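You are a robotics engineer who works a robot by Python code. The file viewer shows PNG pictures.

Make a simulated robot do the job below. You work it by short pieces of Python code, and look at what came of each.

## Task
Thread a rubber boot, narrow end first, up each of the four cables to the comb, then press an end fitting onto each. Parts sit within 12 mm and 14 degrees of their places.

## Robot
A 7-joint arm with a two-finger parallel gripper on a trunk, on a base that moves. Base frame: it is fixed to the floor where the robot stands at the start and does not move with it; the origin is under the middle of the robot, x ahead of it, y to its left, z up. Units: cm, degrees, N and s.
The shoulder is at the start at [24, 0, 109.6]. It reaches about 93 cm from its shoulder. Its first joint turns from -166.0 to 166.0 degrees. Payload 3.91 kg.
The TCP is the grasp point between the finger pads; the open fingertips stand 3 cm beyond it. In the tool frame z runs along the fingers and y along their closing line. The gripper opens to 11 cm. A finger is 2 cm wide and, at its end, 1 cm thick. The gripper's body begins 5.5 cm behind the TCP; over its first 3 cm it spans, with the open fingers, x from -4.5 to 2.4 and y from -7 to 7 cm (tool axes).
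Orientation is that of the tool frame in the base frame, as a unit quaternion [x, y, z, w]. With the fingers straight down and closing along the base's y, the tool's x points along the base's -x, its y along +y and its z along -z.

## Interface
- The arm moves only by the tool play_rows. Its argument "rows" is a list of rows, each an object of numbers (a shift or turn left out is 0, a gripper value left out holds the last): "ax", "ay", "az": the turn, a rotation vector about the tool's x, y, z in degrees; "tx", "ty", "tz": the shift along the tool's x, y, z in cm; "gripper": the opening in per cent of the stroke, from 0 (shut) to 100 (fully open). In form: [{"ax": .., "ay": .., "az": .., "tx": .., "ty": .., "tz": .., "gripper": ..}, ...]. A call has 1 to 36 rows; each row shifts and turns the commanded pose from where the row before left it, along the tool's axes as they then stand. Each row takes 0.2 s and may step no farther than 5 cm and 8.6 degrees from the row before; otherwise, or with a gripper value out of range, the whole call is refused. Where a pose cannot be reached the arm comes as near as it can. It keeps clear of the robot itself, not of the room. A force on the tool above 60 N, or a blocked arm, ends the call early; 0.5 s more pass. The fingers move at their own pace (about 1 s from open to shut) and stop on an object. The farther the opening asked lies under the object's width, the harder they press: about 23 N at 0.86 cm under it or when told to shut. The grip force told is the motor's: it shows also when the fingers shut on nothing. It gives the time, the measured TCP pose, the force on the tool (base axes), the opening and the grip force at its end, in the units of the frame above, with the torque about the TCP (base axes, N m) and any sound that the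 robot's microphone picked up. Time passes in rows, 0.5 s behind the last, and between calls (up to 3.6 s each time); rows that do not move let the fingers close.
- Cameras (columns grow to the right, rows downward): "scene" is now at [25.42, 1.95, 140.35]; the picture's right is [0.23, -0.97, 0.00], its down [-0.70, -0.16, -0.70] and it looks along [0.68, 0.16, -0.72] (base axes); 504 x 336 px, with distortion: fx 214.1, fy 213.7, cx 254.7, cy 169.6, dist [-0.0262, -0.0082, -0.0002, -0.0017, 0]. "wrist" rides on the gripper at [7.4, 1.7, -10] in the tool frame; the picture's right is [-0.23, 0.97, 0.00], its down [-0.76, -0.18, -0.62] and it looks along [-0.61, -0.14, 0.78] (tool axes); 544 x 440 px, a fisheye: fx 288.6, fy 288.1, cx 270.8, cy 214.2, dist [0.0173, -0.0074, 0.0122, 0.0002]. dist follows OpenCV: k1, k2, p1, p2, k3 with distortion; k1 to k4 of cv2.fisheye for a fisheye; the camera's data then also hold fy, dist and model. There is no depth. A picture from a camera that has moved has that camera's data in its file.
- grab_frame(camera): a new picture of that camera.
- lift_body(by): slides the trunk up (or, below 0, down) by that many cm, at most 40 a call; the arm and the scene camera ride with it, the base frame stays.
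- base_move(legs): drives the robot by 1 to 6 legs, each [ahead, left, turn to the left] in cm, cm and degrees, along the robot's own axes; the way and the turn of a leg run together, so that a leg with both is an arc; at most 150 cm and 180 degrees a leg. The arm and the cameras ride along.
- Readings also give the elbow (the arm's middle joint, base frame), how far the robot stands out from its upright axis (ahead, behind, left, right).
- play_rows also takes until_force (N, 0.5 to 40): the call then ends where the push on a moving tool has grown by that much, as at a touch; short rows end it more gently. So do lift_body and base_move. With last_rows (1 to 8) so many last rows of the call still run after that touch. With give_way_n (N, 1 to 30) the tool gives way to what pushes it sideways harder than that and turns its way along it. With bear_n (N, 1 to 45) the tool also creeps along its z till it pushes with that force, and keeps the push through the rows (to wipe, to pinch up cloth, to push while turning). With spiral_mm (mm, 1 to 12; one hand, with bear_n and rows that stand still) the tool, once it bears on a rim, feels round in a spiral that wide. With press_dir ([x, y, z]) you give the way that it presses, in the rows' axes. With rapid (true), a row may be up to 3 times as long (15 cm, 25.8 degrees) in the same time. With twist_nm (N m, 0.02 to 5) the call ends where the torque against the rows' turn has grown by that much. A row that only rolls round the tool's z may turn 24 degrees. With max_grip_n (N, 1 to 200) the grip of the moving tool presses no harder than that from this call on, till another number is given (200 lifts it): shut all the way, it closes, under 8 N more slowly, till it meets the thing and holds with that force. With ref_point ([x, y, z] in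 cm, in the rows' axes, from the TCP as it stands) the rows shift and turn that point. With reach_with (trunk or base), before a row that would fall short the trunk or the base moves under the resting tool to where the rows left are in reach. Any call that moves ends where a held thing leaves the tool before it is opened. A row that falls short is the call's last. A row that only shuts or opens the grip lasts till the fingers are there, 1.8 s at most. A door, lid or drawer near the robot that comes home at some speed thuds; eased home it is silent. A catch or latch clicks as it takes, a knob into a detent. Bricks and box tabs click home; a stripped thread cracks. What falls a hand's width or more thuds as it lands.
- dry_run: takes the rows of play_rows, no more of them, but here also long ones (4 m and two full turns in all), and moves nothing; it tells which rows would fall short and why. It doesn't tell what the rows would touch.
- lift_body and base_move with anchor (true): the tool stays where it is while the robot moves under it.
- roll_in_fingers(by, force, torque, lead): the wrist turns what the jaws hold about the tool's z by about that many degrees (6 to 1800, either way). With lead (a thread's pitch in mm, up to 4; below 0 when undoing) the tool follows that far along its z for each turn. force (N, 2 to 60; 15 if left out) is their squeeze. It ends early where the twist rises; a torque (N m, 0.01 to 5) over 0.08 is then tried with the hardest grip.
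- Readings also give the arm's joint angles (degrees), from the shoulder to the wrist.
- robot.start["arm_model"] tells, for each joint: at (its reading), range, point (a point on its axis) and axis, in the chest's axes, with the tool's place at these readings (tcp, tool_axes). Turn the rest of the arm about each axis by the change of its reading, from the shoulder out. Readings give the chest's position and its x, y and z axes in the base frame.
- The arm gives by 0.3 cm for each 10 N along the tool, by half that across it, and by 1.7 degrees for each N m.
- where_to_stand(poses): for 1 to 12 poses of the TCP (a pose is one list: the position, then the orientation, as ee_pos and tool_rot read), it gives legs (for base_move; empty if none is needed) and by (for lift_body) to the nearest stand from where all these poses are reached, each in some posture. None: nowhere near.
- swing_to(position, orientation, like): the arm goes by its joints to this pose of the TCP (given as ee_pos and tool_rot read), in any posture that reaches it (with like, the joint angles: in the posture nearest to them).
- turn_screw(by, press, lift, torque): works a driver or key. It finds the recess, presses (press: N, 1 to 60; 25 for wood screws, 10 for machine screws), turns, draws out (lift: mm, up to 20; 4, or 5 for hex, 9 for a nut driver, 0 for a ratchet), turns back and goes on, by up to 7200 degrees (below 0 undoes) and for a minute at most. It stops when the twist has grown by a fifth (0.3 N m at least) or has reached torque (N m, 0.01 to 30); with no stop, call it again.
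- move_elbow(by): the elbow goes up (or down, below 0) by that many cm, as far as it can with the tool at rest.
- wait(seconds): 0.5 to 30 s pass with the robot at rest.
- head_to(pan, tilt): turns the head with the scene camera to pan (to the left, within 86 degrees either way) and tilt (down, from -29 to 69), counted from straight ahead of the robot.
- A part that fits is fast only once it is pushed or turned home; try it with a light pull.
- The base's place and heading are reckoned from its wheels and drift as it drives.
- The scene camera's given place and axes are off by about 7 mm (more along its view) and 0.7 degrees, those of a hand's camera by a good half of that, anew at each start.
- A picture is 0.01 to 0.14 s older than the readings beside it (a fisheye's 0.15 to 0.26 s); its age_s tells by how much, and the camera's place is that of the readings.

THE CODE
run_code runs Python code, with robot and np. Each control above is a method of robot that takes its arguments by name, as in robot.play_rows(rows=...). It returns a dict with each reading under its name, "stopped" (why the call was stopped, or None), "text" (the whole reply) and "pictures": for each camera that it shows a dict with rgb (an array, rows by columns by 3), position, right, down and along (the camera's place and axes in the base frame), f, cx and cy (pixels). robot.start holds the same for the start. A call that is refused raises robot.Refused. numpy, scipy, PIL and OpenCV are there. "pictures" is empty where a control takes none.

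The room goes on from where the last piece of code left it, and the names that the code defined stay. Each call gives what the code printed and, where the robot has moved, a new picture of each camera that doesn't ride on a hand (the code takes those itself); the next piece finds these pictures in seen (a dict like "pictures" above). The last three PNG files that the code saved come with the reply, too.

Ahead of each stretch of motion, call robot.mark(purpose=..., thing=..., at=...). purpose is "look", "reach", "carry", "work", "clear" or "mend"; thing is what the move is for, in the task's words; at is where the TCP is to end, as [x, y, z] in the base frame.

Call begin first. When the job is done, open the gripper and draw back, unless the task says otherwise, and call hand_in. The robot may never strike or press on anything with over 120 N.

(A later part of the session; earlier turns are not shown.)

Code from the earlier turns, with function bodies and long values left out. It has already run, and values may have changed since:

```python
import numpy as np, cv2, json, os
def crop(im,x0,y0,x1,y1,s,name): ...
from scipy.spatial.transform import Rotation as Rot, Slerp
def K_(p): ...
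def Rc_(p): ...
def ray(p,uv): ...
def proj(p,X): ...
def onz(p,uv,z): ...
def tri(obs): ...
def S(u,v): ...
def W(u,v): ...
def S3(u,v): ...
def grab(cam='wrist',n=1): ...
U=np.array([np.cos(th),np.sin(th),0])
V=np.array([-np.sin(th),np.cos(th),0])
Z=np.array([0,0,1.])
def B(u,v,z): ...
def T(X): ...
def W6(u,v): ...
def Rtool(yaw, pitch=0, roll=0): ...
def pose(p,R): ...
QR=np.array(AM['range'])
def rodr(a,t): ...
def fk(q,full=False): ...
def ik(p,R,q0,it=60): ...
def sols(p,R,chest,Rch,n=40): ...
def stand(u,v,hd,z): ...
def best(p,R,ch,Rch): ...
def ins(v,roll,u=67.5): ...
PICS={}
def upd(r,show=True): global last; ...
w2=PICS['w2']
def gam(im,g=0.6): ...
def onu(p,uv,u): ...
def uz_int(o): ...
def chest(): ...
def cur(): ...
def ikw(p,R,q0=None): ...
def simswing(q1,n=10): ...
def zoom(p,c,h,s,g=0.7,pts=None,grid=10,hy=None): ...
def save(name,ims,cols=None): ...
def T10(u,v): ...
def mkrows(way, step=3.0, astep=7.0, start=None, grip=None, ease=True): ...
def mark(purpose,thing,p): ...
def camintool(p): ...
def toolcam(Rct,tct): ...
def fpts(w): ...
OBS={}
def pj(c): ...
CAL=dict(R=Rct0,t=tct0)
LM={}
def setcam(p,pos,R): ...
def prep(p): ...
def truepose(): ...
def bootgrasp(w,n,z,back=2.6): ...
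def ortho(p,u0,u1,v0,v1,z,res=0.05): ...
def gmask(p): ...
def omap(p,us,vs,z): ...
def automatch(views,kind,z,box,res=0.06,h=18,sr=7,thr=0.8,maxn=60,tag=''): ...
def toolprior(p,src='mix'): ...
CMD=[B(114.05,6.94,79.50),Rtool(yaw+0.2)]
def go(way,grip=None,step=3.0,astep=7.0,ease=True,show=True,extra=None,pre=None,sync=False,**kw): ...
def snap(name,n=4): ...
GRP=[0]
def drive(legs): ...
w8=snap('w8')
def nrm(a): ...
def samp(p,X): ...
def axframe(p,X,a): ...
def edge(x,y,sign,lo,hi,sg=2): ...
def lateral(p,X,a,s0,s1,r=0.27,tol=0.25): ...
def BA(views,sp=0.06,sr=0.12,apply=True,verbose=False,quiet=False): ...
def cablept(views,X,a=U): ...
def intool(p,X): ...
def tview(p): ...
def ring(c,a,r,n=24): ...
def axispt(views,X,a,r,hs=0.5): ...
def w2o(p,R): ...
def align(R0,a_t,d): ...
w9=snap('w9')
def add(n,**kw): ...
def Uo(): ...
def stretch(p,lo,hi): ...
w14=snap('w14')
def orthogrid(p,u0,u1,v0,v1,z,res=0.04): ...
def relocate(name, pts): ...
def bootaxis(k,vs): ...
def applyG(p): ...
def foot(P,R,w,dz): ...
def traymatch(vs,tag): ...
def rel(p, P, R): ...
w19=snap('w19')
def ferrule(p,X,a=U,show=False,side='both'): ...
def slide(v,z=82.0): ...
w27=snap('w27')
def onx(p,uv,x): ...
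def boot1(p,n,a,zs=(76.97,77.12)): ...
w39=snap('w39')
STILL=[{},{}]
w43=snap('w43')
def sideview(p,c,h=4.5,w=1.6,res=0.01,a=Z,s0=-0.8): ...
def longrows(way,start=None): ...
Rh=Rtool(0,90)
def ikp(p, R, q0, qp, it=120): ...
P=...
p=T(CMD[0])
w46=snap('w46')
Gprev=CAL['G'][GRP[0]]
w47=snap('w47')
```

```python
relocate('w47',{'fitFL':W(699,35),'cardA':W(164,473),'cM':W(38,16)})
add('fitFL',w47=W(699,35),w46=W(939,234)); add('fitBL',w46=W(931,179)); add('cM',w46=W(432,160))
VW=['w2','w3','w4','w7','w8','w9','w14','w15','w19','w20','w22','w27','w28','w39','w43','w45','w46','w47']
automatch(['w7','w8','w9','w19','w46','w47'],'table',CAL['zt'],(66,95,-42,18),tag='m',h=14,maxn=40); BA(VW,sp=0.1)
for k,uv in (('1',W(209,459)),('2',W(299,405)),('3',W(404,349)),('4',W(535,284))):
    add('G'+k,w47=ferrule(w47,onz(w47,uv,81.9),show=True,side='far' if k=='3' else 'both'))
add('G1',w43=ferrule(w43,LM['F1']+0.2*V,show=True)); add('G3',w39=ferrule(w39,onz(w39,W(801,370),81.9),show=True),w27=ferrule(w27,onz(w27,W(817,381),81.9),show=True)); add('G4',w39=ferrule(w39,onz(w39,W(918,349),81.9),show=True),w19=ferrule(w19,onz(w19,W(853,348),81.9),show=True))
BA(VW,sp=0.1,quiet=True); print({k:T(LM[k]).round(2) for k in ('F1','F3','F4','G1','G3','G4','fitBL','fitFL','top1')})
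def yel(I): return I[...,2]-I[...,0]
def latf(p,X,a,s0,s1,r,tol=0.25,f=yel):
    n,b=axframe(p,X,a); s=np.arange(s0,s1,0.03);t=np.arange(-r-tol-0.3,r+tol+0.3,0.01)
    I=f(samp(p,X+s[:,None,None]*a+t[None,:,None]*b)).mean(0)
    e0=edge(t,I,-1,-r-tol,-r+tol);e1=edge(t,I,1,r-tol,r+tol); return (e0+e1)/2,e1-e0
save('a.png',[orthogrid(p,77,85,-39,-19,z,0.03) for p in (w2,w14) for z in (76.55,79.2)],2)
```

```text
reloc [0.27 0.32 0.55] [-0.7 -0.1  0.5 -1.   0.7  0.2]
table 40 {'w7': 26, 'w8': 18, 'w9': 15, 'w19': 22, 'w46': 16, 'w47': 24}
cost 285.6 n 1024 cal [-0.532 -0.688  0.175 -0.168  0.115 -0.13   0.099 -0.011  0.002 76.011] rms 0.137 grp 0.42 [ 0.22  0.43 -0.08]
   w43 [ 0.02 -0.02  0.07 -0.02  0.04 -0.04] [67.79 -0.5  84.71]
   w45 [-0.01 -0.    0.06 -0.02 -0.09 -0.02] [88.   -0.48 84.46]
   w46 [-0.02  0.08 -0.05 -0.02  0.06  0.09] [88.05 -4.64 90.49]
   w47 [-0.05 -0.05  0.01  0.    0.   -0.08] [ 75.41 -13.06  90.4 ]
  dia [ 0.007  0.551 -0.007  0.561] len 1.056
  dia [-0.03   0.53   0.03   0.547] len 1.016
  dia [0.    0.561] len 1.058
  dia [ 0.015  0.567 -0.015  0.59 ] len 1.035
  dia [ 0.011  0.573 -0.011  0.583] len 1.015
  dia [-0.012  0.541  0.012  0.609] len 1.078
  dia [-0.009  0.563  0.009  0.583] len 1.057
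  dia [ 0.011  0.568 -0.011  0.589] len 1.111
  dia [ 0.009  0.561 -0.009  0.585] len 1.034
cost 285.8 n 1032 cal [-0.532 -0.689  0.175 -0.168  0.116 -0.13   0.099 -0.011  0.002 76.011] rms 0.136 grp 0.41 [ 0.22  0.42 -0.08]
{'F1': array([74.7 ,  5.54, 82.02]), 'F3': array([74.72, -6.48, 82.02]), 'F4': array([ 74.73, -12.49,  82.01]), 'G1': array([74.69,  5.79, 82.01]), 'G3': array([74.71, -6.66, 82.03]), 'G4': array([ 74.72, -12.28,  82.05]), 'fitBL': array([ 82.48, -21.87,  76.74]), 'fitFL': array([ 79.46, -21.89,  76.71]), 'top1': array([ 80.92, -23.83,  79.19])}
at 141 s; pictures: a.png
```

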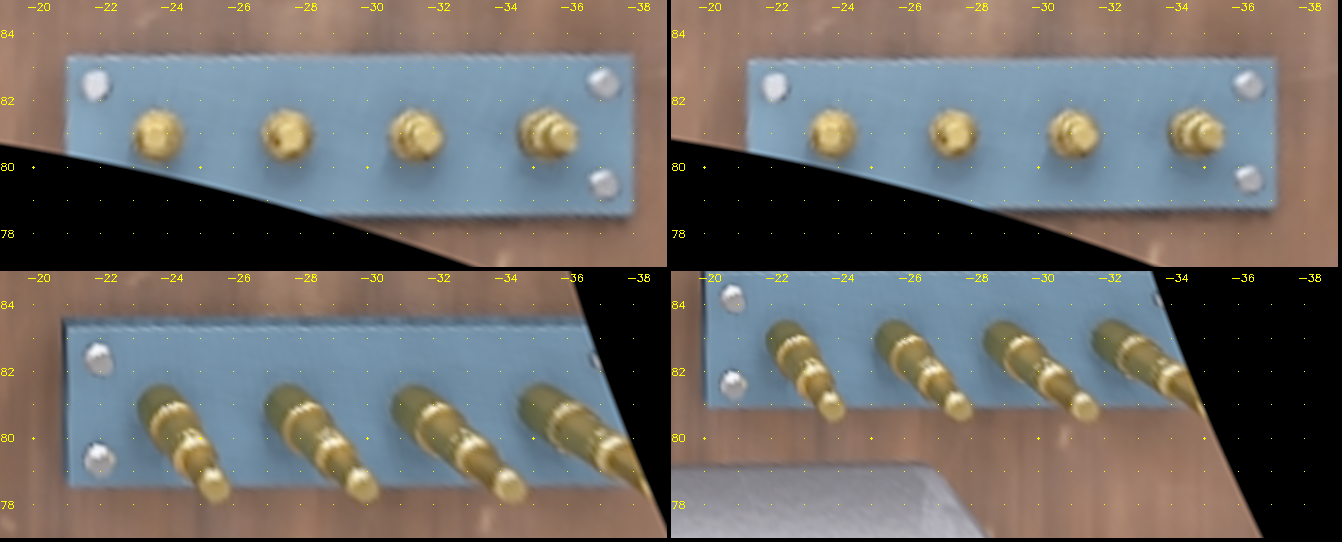

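```python
FT={i:B(80.95,-23.82-3.8*(i-1),76.5) for i in (1,2,3,4)}
Pg=FT[2]+3.2*Z; mark('reach','end fitting',w2o(Pg,Rtool(0))[0])
r=go([rel(w47,Pg+B(-0.8,2.5,5.5),Rtool(-2)),rel(w47,Pg+3.3*Z,Rtool(0))],step=2.5,extra=STILL)
w48=snap('w48'); applyG(w48); VW+=['w48']
automatch(['w2','w3','w14','w46','w47','w48'],'table',CAL['zt'],(67,95,-48,-10),tag='n',h=14,maxn=35); BA(VW,sp=0.1)
crop(gam(w48['rgb'],0.8),0,0,544,440,2,'wrist.png')
def fitaxis(c,vs):
    X=c+0.45*Z
    for it in range(2):
        A=[Z];b_=[Z@X];ds=[]
        for v in vs:
            p=PICS[v]; n,b=axframe(p,X,Z); l,d=latf(p,X,Z,-0.3,0.3,0.74); Y=X+l*b; n,b=axframe(p,Y,Z); wt=15/np.linalg.norm(p['position']-X); A.append(b*wt);b_.append(b@Y*wt);ds.append(round(float(d),2))
        X=np.linalg.lstsq(np.array(A),np.array(b_),rcond=None)[0]
    print('axis',T(X).round(2),ds,(np.array(A)@X-b_)[1:].round(2)); return X-0.45*Z
FT[2]=fitaxis(FT[2],['w14','w22','w46','w48'])
save('a.png',[sideview(PICS[v],FT[2],s0=-1.8) for v in ('w14','w22','w46','w48')])
save('b.png',[orthogrid(p,77,85,-39,-19,76.5,0.03) for p in (w2,w14,w46,w48)],2)
```

```text
t 142.9 uvz [ 80.58 -28.27  83.01] x [ 1.    -0.012  0.002] z [ 0.002 -0.    -1.   ] F [ 0.5 -0.5 -0.2] w 2.44 g 0.1 
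   q [47.7, 94.4, -105.8, 72.3, -80.8, 76.4, 22.6] elb [ 47. -38. 112.] stop None
    ['mean force: [0.37, -0.35, -0.05]', "joints allow a turn about the tool's z of: [150.0, -190.0]"]
   err [ 0.02 -0.21 -0.05] [-0.15 -0.16 -0.29]
table 35 {'w2': 14, 'w3': 12, 'w14': 11, 'w46': 19, 'w47': 15, 'w48': 20}
cost 300.7 n 1123 cal [-0.54  -0.681  0.182 -0.163  0.114 -0.132  0.1   -0.011  0.002 76.007] rms 0.134 grp 0.4 [ 0.19  0.48 -0.06]
   w45 [-0.   -0.    0.06 -0.01 -0.09 -0.02] [87.99 -0.47 84.46]
   w46 [-0.03  0.05 -0.06 -0.03  0.06  0.08] [88.02 -4.64 90.49]
   w47 [-0.08 -0.06  0.01  0.02 -0.03 -0.08] [ 75.39 -13.04  90.41]
   w48 [ 0.04 -0.01  0.   -0.02  0.04  0.02] [ 80.87 -27.72  83.03]
axis [ 80.94 -27.59  76.95] [1.42, 1.42, 1.43, 1.49] [-0.  0. -0.  0.]
at 143 s; pictures: scene, wrist.png, a.png, b.png
```

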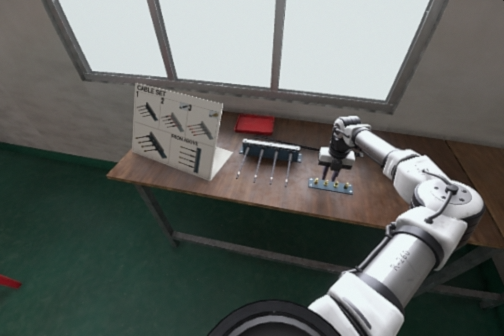

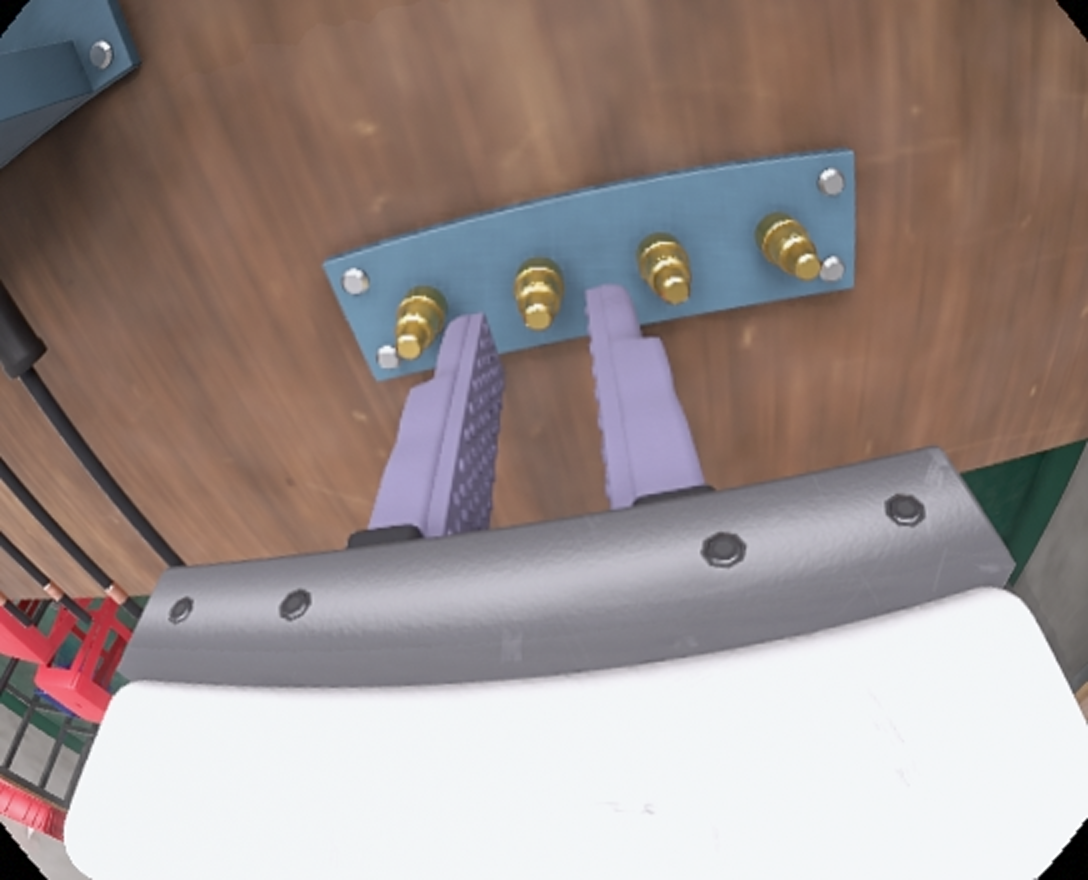

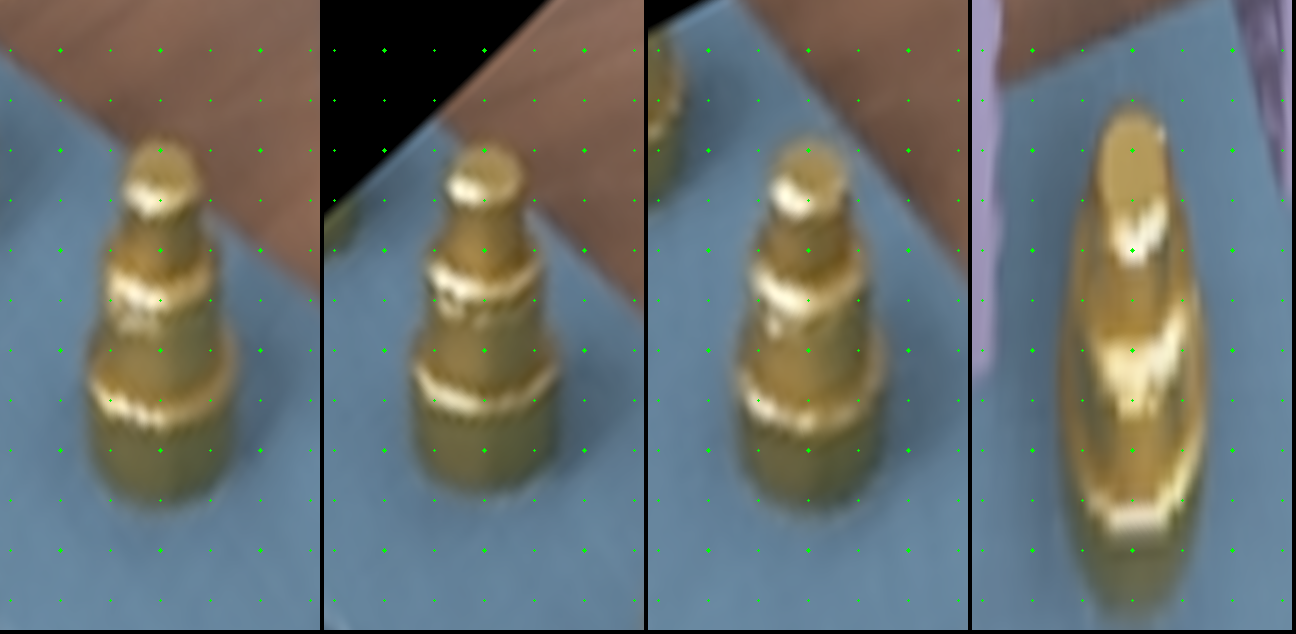

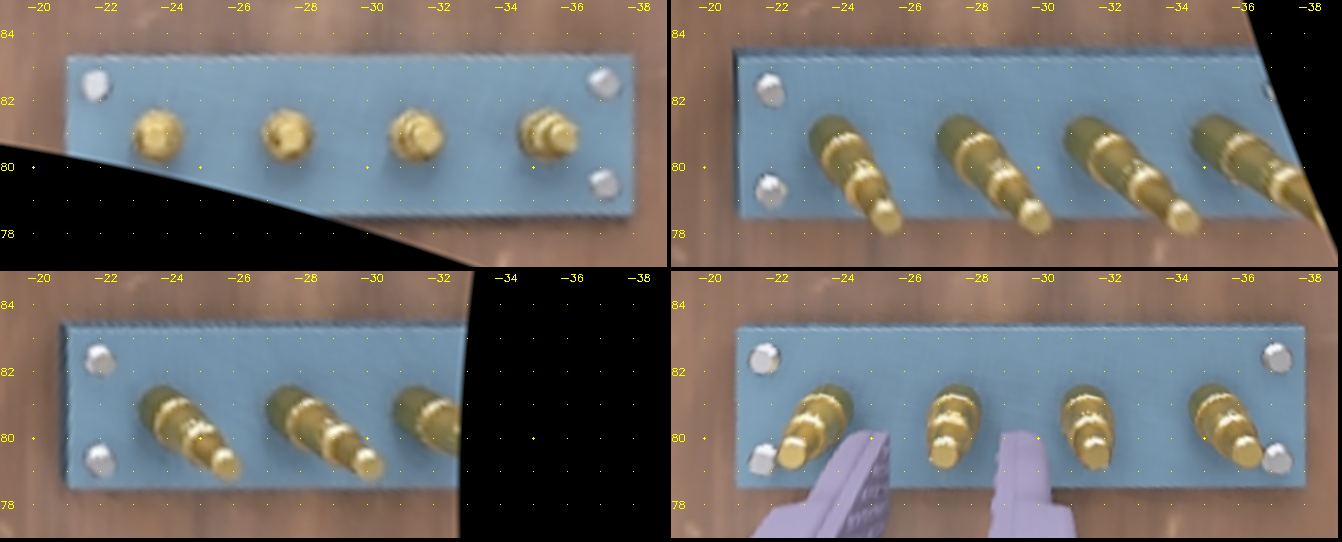

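```python
Pg=FT[2]+3.15*Z
r=go([rel(w48,Pg+2.2*Z,Rtool(0)),rel(w48,Pg,Rtool(0))],step=0.5,until_force=5,extra=[{}])
w49=snap('w49'); applyG(w49); VW+=['w49']
automatch(['w2','w3','w14','w46','w47','w48','w49'],'table',CAL['zt'],(67,95,-48,-10),tag='n',h=14,maxn=35); BA(VW,sp=0.1); print('in hand',intool(w49,FT[2]))
m_=intool(w49,FT[2])
if abs(m_[1])<0.2 and m_[2]<3.3:
    r=upd(robot.play_rows(rows=[{'gripper':0},{}],max_grip_n=200)); w50=snap('w50')
    pts=proj(w49,np.r_[ring(FT[2],Z,.66),ring(FT[2]+0.8*Z,Z,.74),ring(FT[2]+2.7*Z,Z,.3,12)])
    save('b.png',[zoom(p,(272,175),32,10,g=0.8,hy=40,pts=pts) for p in (w49,w50)])
```

```text
t 145.1 uvz [ 80.78 -28.02  79.56] x [ 1.    -0.001  0.   ] z [ 0.  0. -1.] F [-0.5  0.4 -0.5] w 2.44 g 0.1 
   q [46.8, 91.6, -107.5, 71.0, -82.5, 74.0, 22.0] elb [ 47. -38. 110.] stop None
    ["joints allow a turn about the tool's z of: [150.0, -190.0]"]
   err [ 0.15 -0.1  -0.12] [-0.12 -0.11  0.06]
table 35 {'w2': 13, 'w3': 10, 'w14': 12, 'w46': 18, 'w47': 12, 'w48': 23, 'w49': 12}
cost 319.9 n 1132 cal [-0.507 -0.678  0.181 -0.171  0.111 -0.135  0.099 -0.011  0.002 75.987] rms 0.137 grp 0.37 [ 0.18  0.46 -0.02]
   w46 [-0.05  0.05 -0.06 -0.02  0.07  0.09] [88.03 -4.62 90.49]
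   w47 [-0.07 -0.05  0.03  0.03 -0.03 -0.13] [ 75.39 -13.04  90.4 ]
   w48 [ 0.04  0.   -0.02  0.01  0.04 -0.02] [ 80.87 -27.73  83.03]
   w49 [ 0.   -0.08 -0.   -0.04 -0.01  0.13] [ 80.97 -27.54  79.72]
in hand [-0.034  0.049  3.216]
t 146.1 uvz [ 80.79 -28.04  79.57] x [ 1.    -0.005 -0.002] z [-0.002 -0.002 -1.   ] F [ 0.5 -0.8 -0.4] w 1.4 g 22.7 
   q [46.6, 91.6, -107.6, 70.7, -82.4, 74.2, 21.9] elb [ 47. -38. 109.] stop None
    ['mean force: [0.09, 0.19, -0.04]', "joints allow a turn about the tool's z of: [150.0, -190.0]"]
at 146 s; pictures: scene, b.png
```

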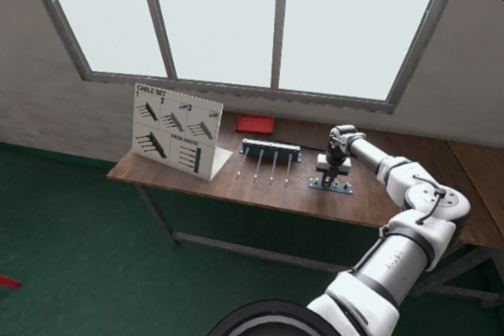

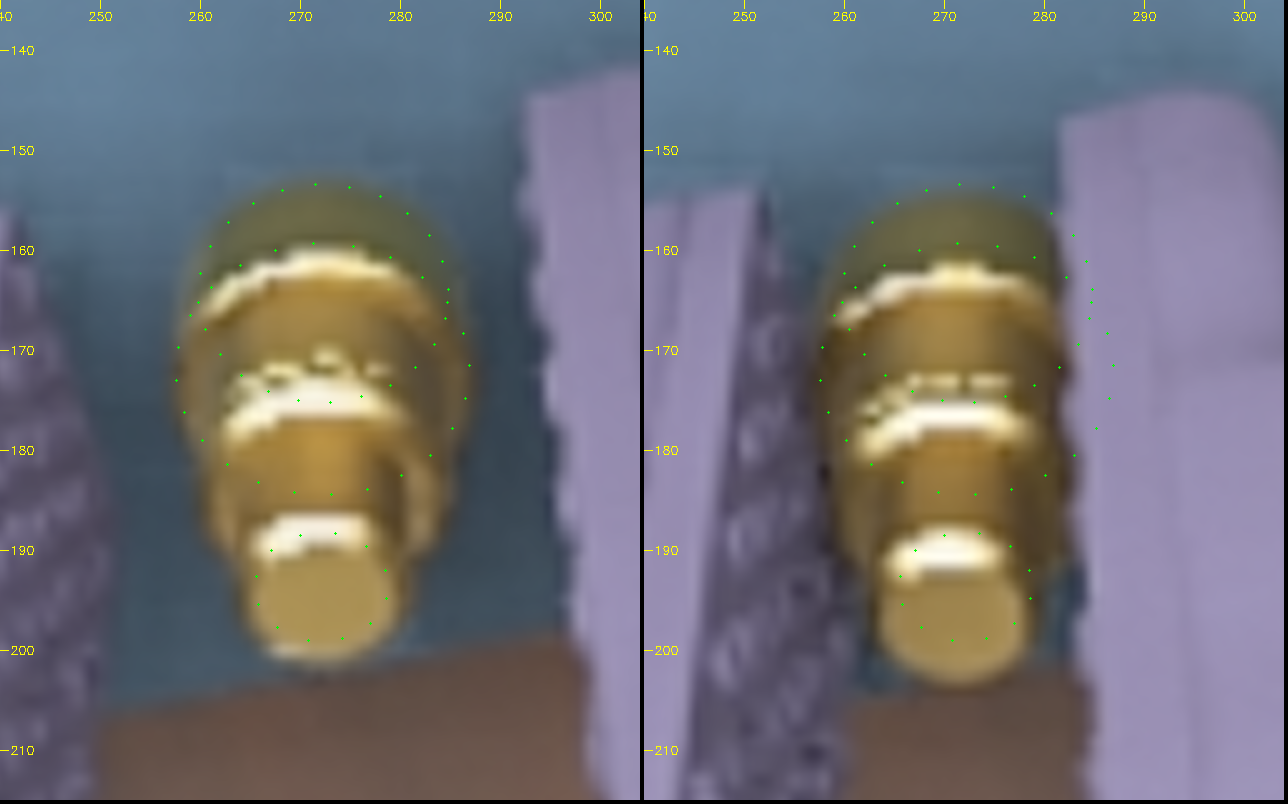

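```python
mark('carry','end fitting',w2o(B(67.5,-12.3,82),Rh)[0])
r=go([(CMD[0]+2.5*Z,CMD[1]),(CMD[0]+B(-2,0,8),CMD[1])],step=1.3)
w51=snap('w51'); applyG(w51); crop(gam(w51['rgb'],0.8),0,0,544,440,2,'wrist.png')
save('b.png',[zoom(p,(272,175),32,10,g=0.8,hy=40,pts=pts) for p in (w50,w51)])
ps,Rs=w2o(B(64,-13,85),Rtool(0,80)); ch,Rch=chest()
qs,ok=ikp(Rch.T@(ps-ch),Rch.T@Rs,[60,85,-130,128,-35,-78,-65],97); print(qs,ok); simswing(qs)
```

```text
t 148.4 uvz [ 78.83 -27.93  87.74] x [ 1.    -0.005 -0.002] z [-0.002  0.    -1.   ] F [-0.1  0.3 -0.4] w 1.4 g 23.3 
   q [51.1, 98.9, -103.3, 78.4, -78.4, 79.1, 24.3] elb [ 45. -40. 114.] stop None
    ["joints allow a turn about the tool's z of: [150.0, -190.0]"]
   err [ 0.2  -0.    0.06] [-0.1  -0.   -0.17]
[  65.455   85.765 -133.912  139.937  -31.89   -80.389  -68.26 ] True
0.0 tcp [ 79. -28.  88.] z [-0. -0. -1.] cam [ 86. -30.  98.] wrist [ 79. -28. 108.] elb [ 45. -39. 114.]
0.1 tcp [ 79. -23.  85.] z [ 0.12  0.19 -0.97] cam [ 86. -25.  95.] wrist [ 77. -26. 104.] elb [ 45. -40. 113.]
0.2 tcp [ 79. -17.  83.] z [ 0.24  0.38 -0.9 ] cam [ 84. -20.  94.] wrist [ 74. -25. 101.] elb [ 44. -41. 112.]
0.3 tcp [ 78. -12.  82.] z [ 0.34  0.54 -0.77] cam [ 81. -17.  93.] wrist [ 71. -23.  98.] elb [ 43. -41. 111.]
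0.4 tcp [77. -9. 82.] z [ 0.45  0.65 -0.62] cam [ 78. -15.  93.] wrist [ 68. -22.  95.] elb [ 42. -42. 110.]
0.5 tcp [76. -6. 83.] z [ 0.56  0.69 -0.46] cam [ 75. -13.  93.] wrist [ 64. -20.  92.] elb [ 42. -43. 109.]
0.6 tcp [74. -5. 84.] z [ 0.68  0.66 -0.31] cam [ 71. -13.  93.] wrist [ 60. -19.  90.] elb [ 41. -43. 108.]
0.7 tcp [73. -6. 85.] z [ 0.8   0.56 -0.2 ] cam [ 68. -13.  94.] wrist [ 56. -17.  89.] elb [ 40. -44. 107.]
0.8 tcp [70. -7. 85.] z [ 0.9   0.41 -0.14] cam [ 64. -14.  94.] wrist [ 52. -16.  88.] elb [ 39. -44. 107.]
0.9 tcp [ 68. -10.  85.] z [ 0.97  0.21 -0.14] cam [ 59. -14.  94.] wrist [ 48. -14.  88.] elb [ 38. -45. 106.]
1.0 tcp [ 64. -13.  85.] z [ 0.98 -0.01 -0.17] cam [ 55. -15.  94.] wrist [ 44. -13.  89.] elb [ 37. -45. 105.]
at 148 s; pictures: scene, wrist.png, b.png
```

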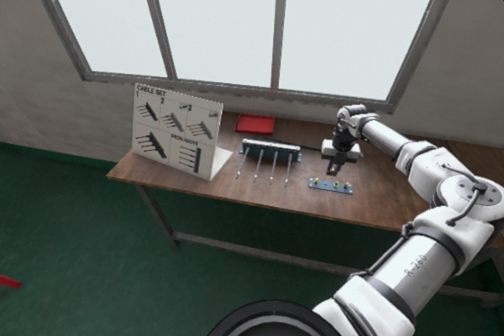

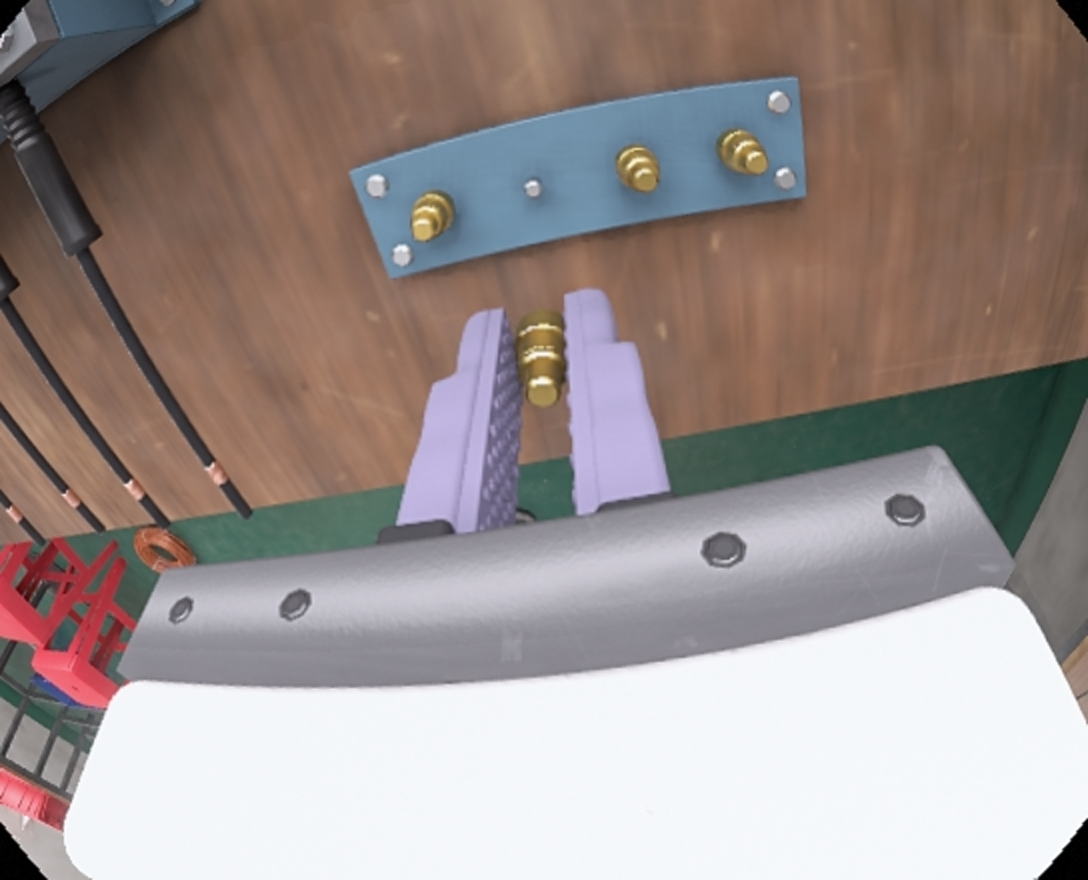

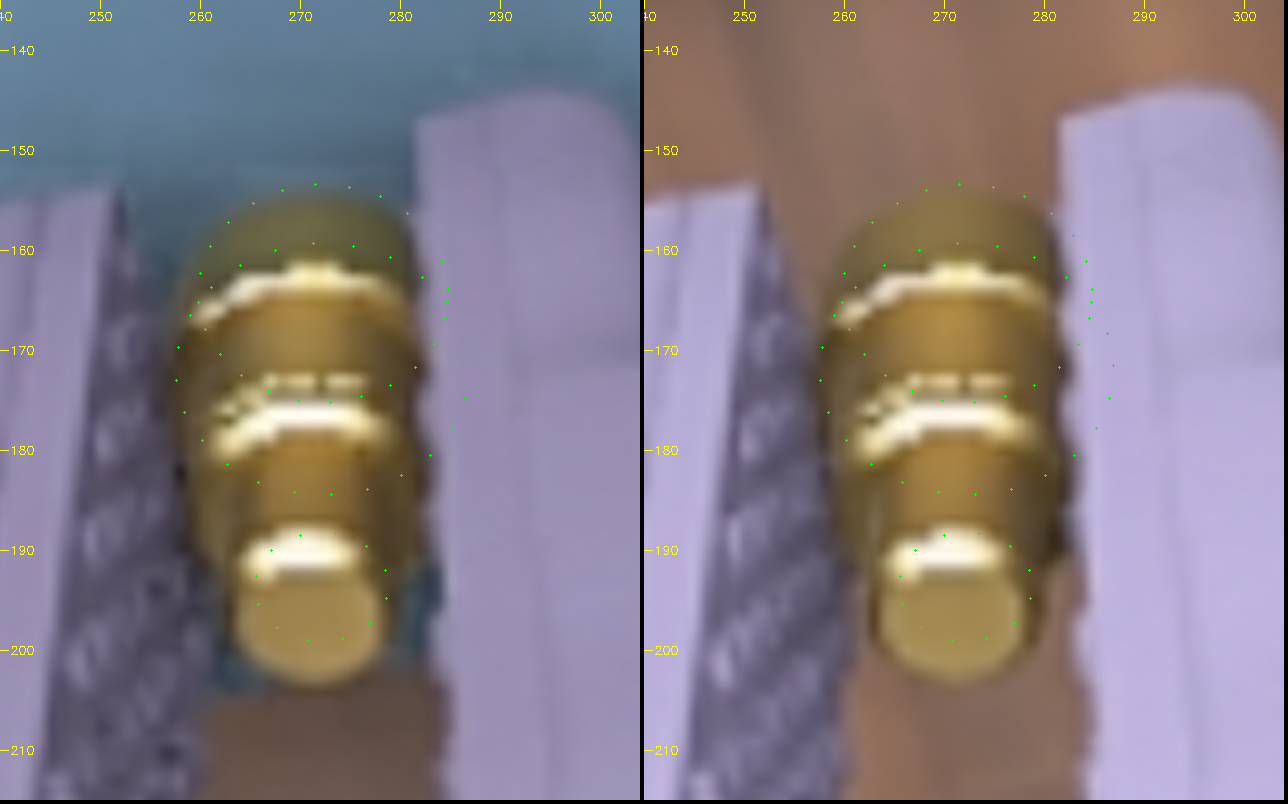

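```python
q0=np.array(last['joint angles']); RA=Rch@fk(q0+0.33*(qs-q0))[1]; pA=B(67.5,-22,87)
qA,ok=ikp(Rch.T@(pA-ch),Rch.T@RA,q0+0.33*(qs-q0),98); print(qA.round(),ok)
ps,Rs=w2o(B(64.5,-13,83),Rtool(0,90)); qs2,ok=ikp(Rch.T@(ps-ch),Rch.T@Rs,qs,90); print(qs2.round(),ok)
for s in np.linspace(0,1,9):
    p,R,pts_,_=fk(qA+s*(qs2-qA),True); p=ch+Rch@p;R=Rch@R
    body=np.array([T(p+R@[x,y,z]) for x in(-4.5,2.4) for y in (-6,6) for z in (-5.5,-12)])
    print(round(s,2),'tip',T(p+3.2*R[:,2]).round(1),'body low',body[body[:,2].argmin()].round(),'max u',body[:,0].max().round(),'wrist',T(ch+Rch@pts_[5]).round())
print(robot.dry_run(rows=mkrows([(pA,RA)],start=tuple(CMD)))['text'])
```

```text
[  82.   92. -104.  114.  -65.   40.  -13.] True
[  67.   77. -138.  133.  -49.  -81.  -67.] True
0.0 tip [ 68.7 -20.2  84.7] body low [ 65. -31.  86.] max u 71.0 wrist [ 60. -34. 102.]
0.12 tip [ 70.6 -15.7  84.6] body low [ 67. -27.  84.] max u 72.0 wrist [ 59. -31.  98.]
0.25 tip [ 72.  -12.3  85. ] body low [ 68. -23.  83.] max u 72.0 wrist [ 58. -28.  95.]
0.38 tip [ 72.8 -10.   85.5] body low [ 69. -20.  82.] max u 71.0 wrist [ 56. -25.  92.]
0.5 tip [73.1 -8.9 85.8] body low [ 68. -19.  82.] max u 70.0 wrist [ 54. -23.  90.]
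0.62 tip [72.9 -8.8 85.8] body low [ 67. -18.  81.] max u 68.0 wrist [ 52. -20.  88.]
0.75 tip [71.9 -9.7 85.2] body low [ 65. -18.  80.] max u 66.0 wrist [ 50. -18.  86.]
0.88 tip [ 70.1 -11.3  84.3] body low [ 56. -19.  79.] max u 63.0 wrist [ 47. -15.  84.]
1.0 tip [ 67.5 -13.4  83. ] body low [59. -7. 79.] max u 59.0 wrist [ 44. -13.  83.]
every row is in reach
at 148 s; pictures: scene
```

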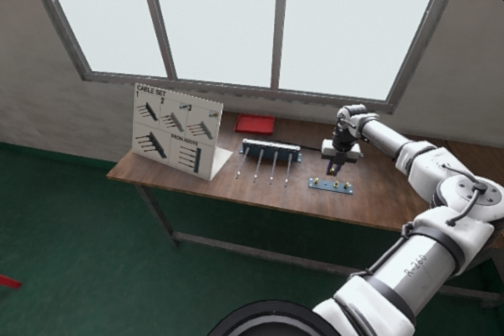

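```python
r=go([(B(65.5,-23,88.5),RA)])
w52=snap('w52'); applyG(w52)
ps,Rs=w2o(B(63.5,-14.5,86),Rtool(0,80)); ch,Rch=chest(); qs2,ok=ikp(Rch.T@(ps-ch),Rch.T@Rs,qs,90); print(qs2.round(),ok); qA=np.array(last['joint angles']); dmin=99
for s in np.linspace(0,1,13):
    p,R=fk(qA+s*(qs2-qA)); p=ch+Rch@p;R=Rch@R; t_=T(p+3.2*R[:,2]); dmin=min(dmin,np.hypot(max(0,72-t_[0]),t_[2]-82))
print('clearance',dmin)
if dmin>4.5 and ok:
    r=upd(robot.swing_to(position=[float(a) for a in ps],orientation=[float(a) for a in Rot.from_matrix(Rs).as_quat()],like=[float(a) for a in qs2])); CMD[0],CMD[1]=ps,Rs
    w53=snap('w53'); applyG(w53); crop(gam(w53['rgb'],0.8),0,0,544,440,2,'wrist.png')
```

```text
t 150.8 uvz [ 65.42 -23.17  88.36] x [0.755 0.271 0.597] z [ 0.37   0.576 -0.729] F [ 0.8 -0.2  0.7] w 1.4 g 22.7 
   q [88.1, 80.3, -93.7, 116.7, -75.8, 54.3, -7.9] elb [ 24. -49. 103.] stop None
    ["joints allow a turn about the tool's z of: [220.0, -160.0]"]
   err [-0.08 -0.17 -0.14] [-0.04  0.02  0.15]
[  74.   82. -132.  142.  -33.  -74.  -74.] True
clearance 6.483227232811841
t 155.5 uvz [ 63.28 -14.62  86.02] x [ 0.178 -0.002  0.984] z [ 0.984 -0.002 -0.178] F [-1.3 -0.3 -0.7] w 1.4 g 23.2 
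   q [73.7, 82.4, -131.2, 141.7, -32.7, -74.0, -74.5] elb [ 32. -47. 103.] stop None
at 156 s; pictures: scene, wrist.png
```

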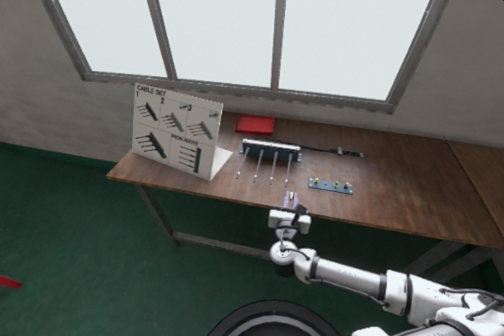

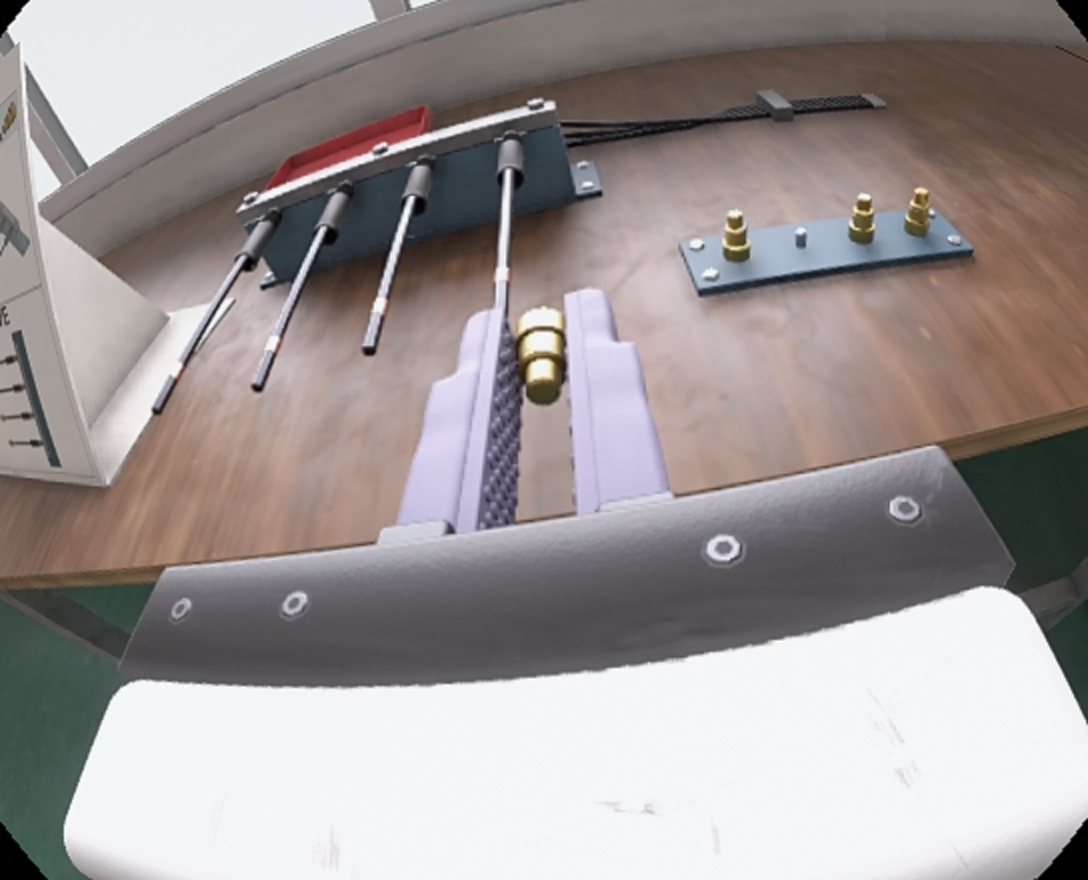

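```python
mo=np.array([-0.11,-0.02,3.2]); af=np.array([0,0,1.])
tip=LM['G4']-2.8*U+0.03*V
t_=w2o(tip-1.6*U-Rh@mo,Rh)
r=go([t_],step=1.5,astep=3,extra=STILL)
w54=snap('w54'); applyG(w54); crop(gam(w54['rgb'],0.8),0,0,544,440,2,'wrist.png')
ks=['fitBL','fitFL','cR','cM','cL','baseR1','baseR2']
save('a.png',[zoom(p,proj(p,LM[k]),11,8,g=0.8,grid=5,pts=proj(p,LM[k])) for p in (w53,w54) for k in ks],7)
save('b.png',zoom(w54,(265,150),40,8,g=0.8,hy=60,pts=proj(tview(w54),np.r_[[mo+s*af for s in np.arange(0,8,.8)],ring(mo,af,.66)])))
```

```text
t 157.2 uvz [ 66.83 -12.6   82.14] x [-0.002 -0.004  1.   ] z [ 1.    -0.006  0.002] F [ 0.3 -0.2 -0.3] w 1.4 g 23.1 
   q [67.6, 72.7, -134.2, 128.1, -48.6, -75.9, -69.3] elb [ 35. -43.  96.] stop None
    ['mean force: [-0.07, -0.1, -0.49]', "joints allow a turn about the tool's z of: [210.0, -120.0]"]
   err [-0.05  0.04 -0.02] [ 0.23 -0.12  0.01]
at 157 s; pictures: scene, wrist.png, a.png, b.png
```

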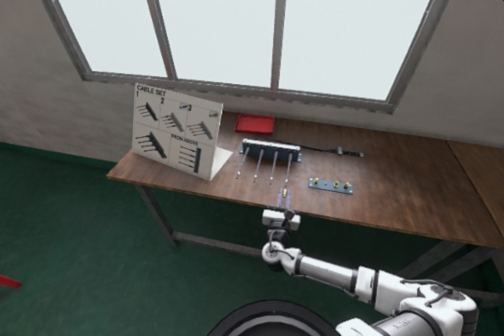

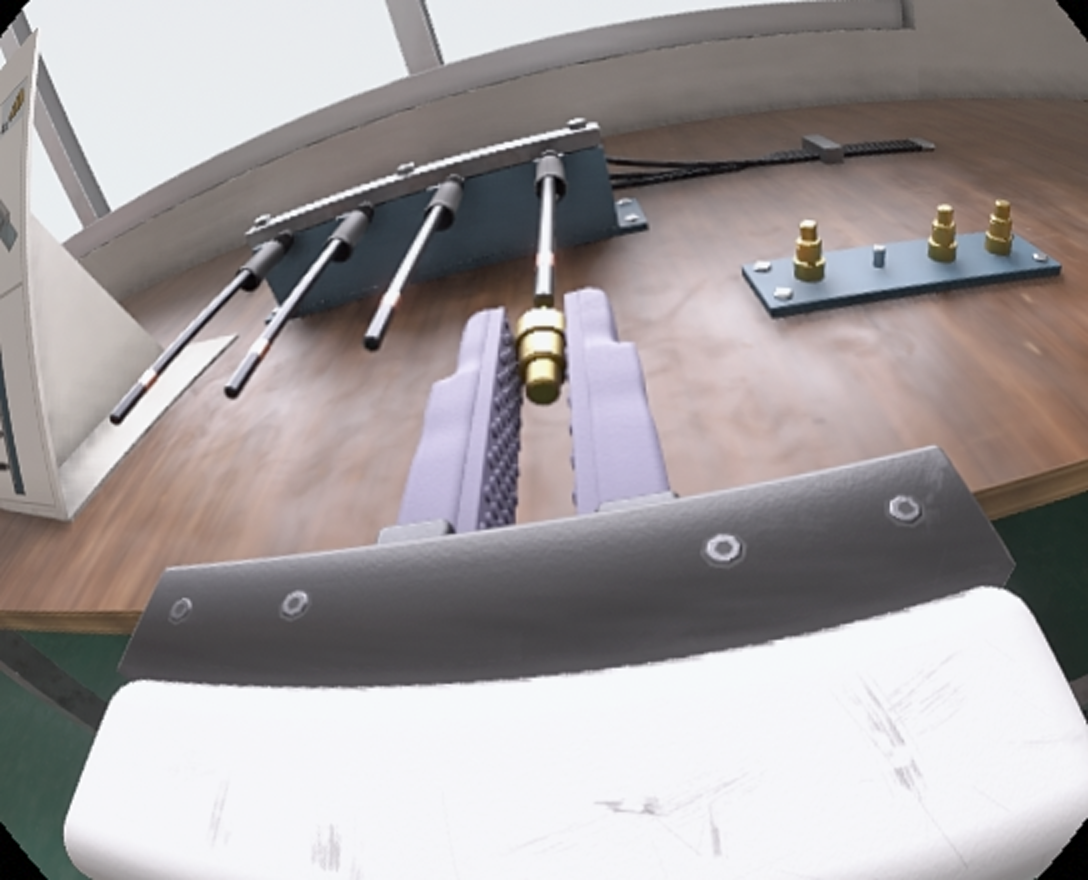

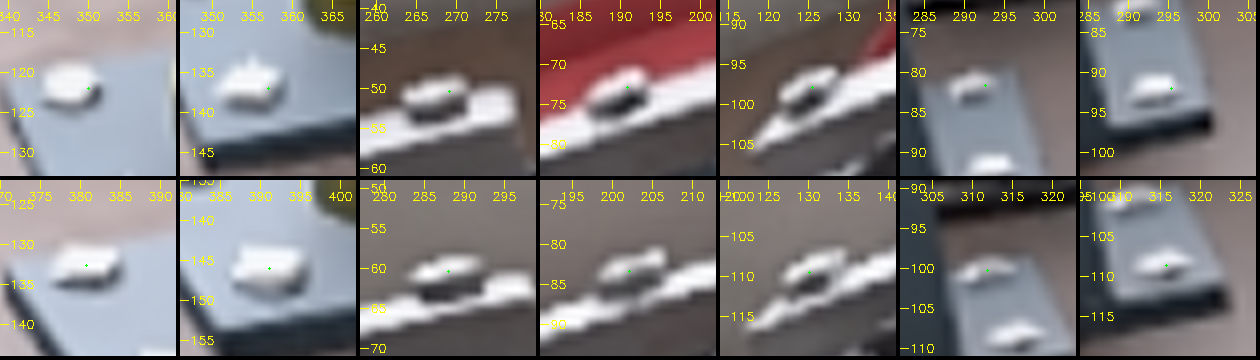

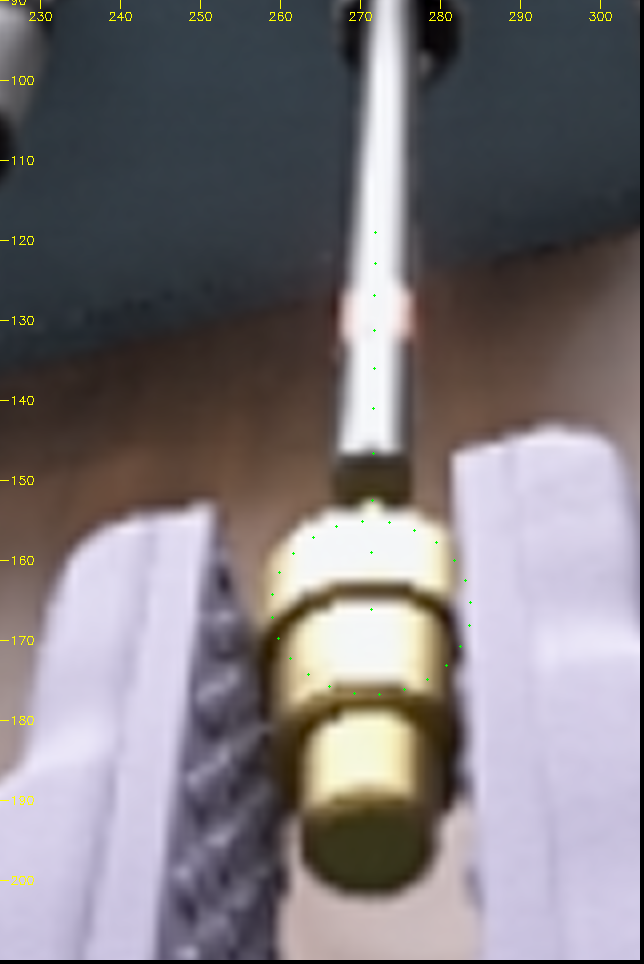

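```python
LM['G2']=onz(w47,OBS['G2']['w47'],LM['G3'][2]); 
def tipof(k):
    g=LM['G%d'%k]; root=B(91.9,5.52-6*(k-1),LM['F2'][2]); d=nrm(root-g); return g-2.78*d,d
for k in (1,2,3,4): LM['t%d'%k]=tipof(k)[0]; print(k,T(LM['t%d'%k]))
save('a.png',[zoom(w54,proj(w54,LM['t%d'%k]),12,13,g=0.7,grid=5,pts=proj(w54,np.r_[ring(LM['t%d'%k],U,.28,16),[LM['t%d'%k]]])) for k in (1,2,3,4)]+[zoom(w54,proj(w54,LM[k]),12,13,g=1.3,grid=5,pts=proj(w54,ring(LM[k],Z,.36,12))) for k in ('fitBL','fitFL','cR','cL')],4)
print('mouth',T(w54['P']+w54['Rt']@mo))
```

```text
1 [71.892  5.861 81.992]
2 [72.023 -1.006 82.016]
3 [71.914 -6.674 82.016]
4 [ 71.919 -12.235  82.041]
mouth [ 70.187 -12.171  81.973]
at 157 s; pictures: a.png
```

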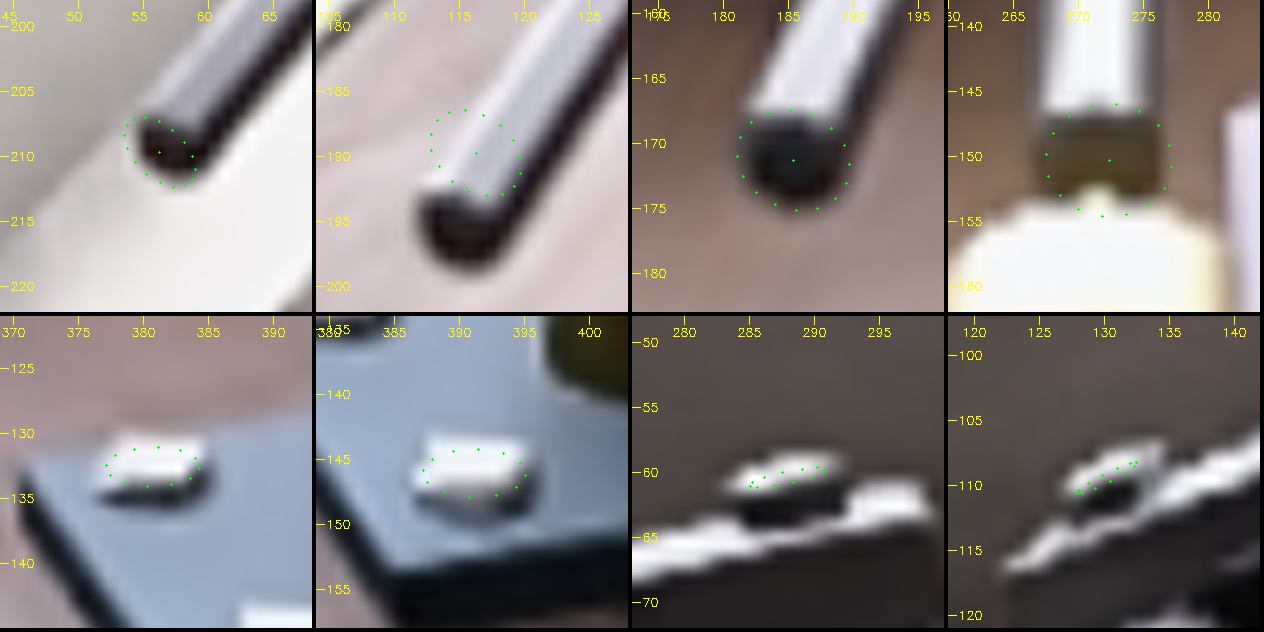

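```python
tip=B(*onu(w54,(271.5,150.4),T(LM['t4'])[0])); print(T(tip))
mark('work','end fitting',w2o(tip+1.8*U-Rh@mo,Rh)[0])
t_=rel(w54,tip+2.2*U-Rh@mo,Rh)
r=go([rel(w54,tip-1.0*U-Rh@mo,Rh),t_],step=0.2,until_force=7); CMD[1]=t_[1]
w55=snap('w55'); applyG(w55); print('mouth',T(w55['P']+w55['Rt']@mo)); crop(gam(w55['rgb'],0.8),0,0,544,440,2,'wrist.png')
save('b.png',[zoom(p,(268,150),35,8,g=0.8,hy=60,pts=proj(tview(p),[mo+s*af for s in np.arange(0,8,.8)])) for p in (w54,w55)])
```

```text
[ 71.919 -12.187  82.049]
t 162.0 uvz [ 70.24 -12.52  82.23] x [0.004 0.001 1.   ] z [ 1.    -0.009 -0.004] F [-0.7 -0.4 -0.2] w 1.4 g 22.9 
   q [64.8, 72.7, -130.0, 123.9, -45.0, -73.0, -69.1] elb [ 36. -43.  97.] stop stopped in row 21: the force on the tool changed by as much as was asked; the commanded pose now lies on the row's line, as far along as the tool got
    ["joints allow a turn about the tool's z of: [310.0, -130.0]", 'heard: snap', "stopped in row 21: the force on the tool changed by as much as was asked; the commanded pose now lies on the row's line, as far along as the tool got"]
   err [-0.57  0.16 -0.01] [ 0.16  0.12 -0.13]
mouth [ 73.665 -12.134  82.094]
at 162 s; pictures: scene, wrist.png, b.png
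```

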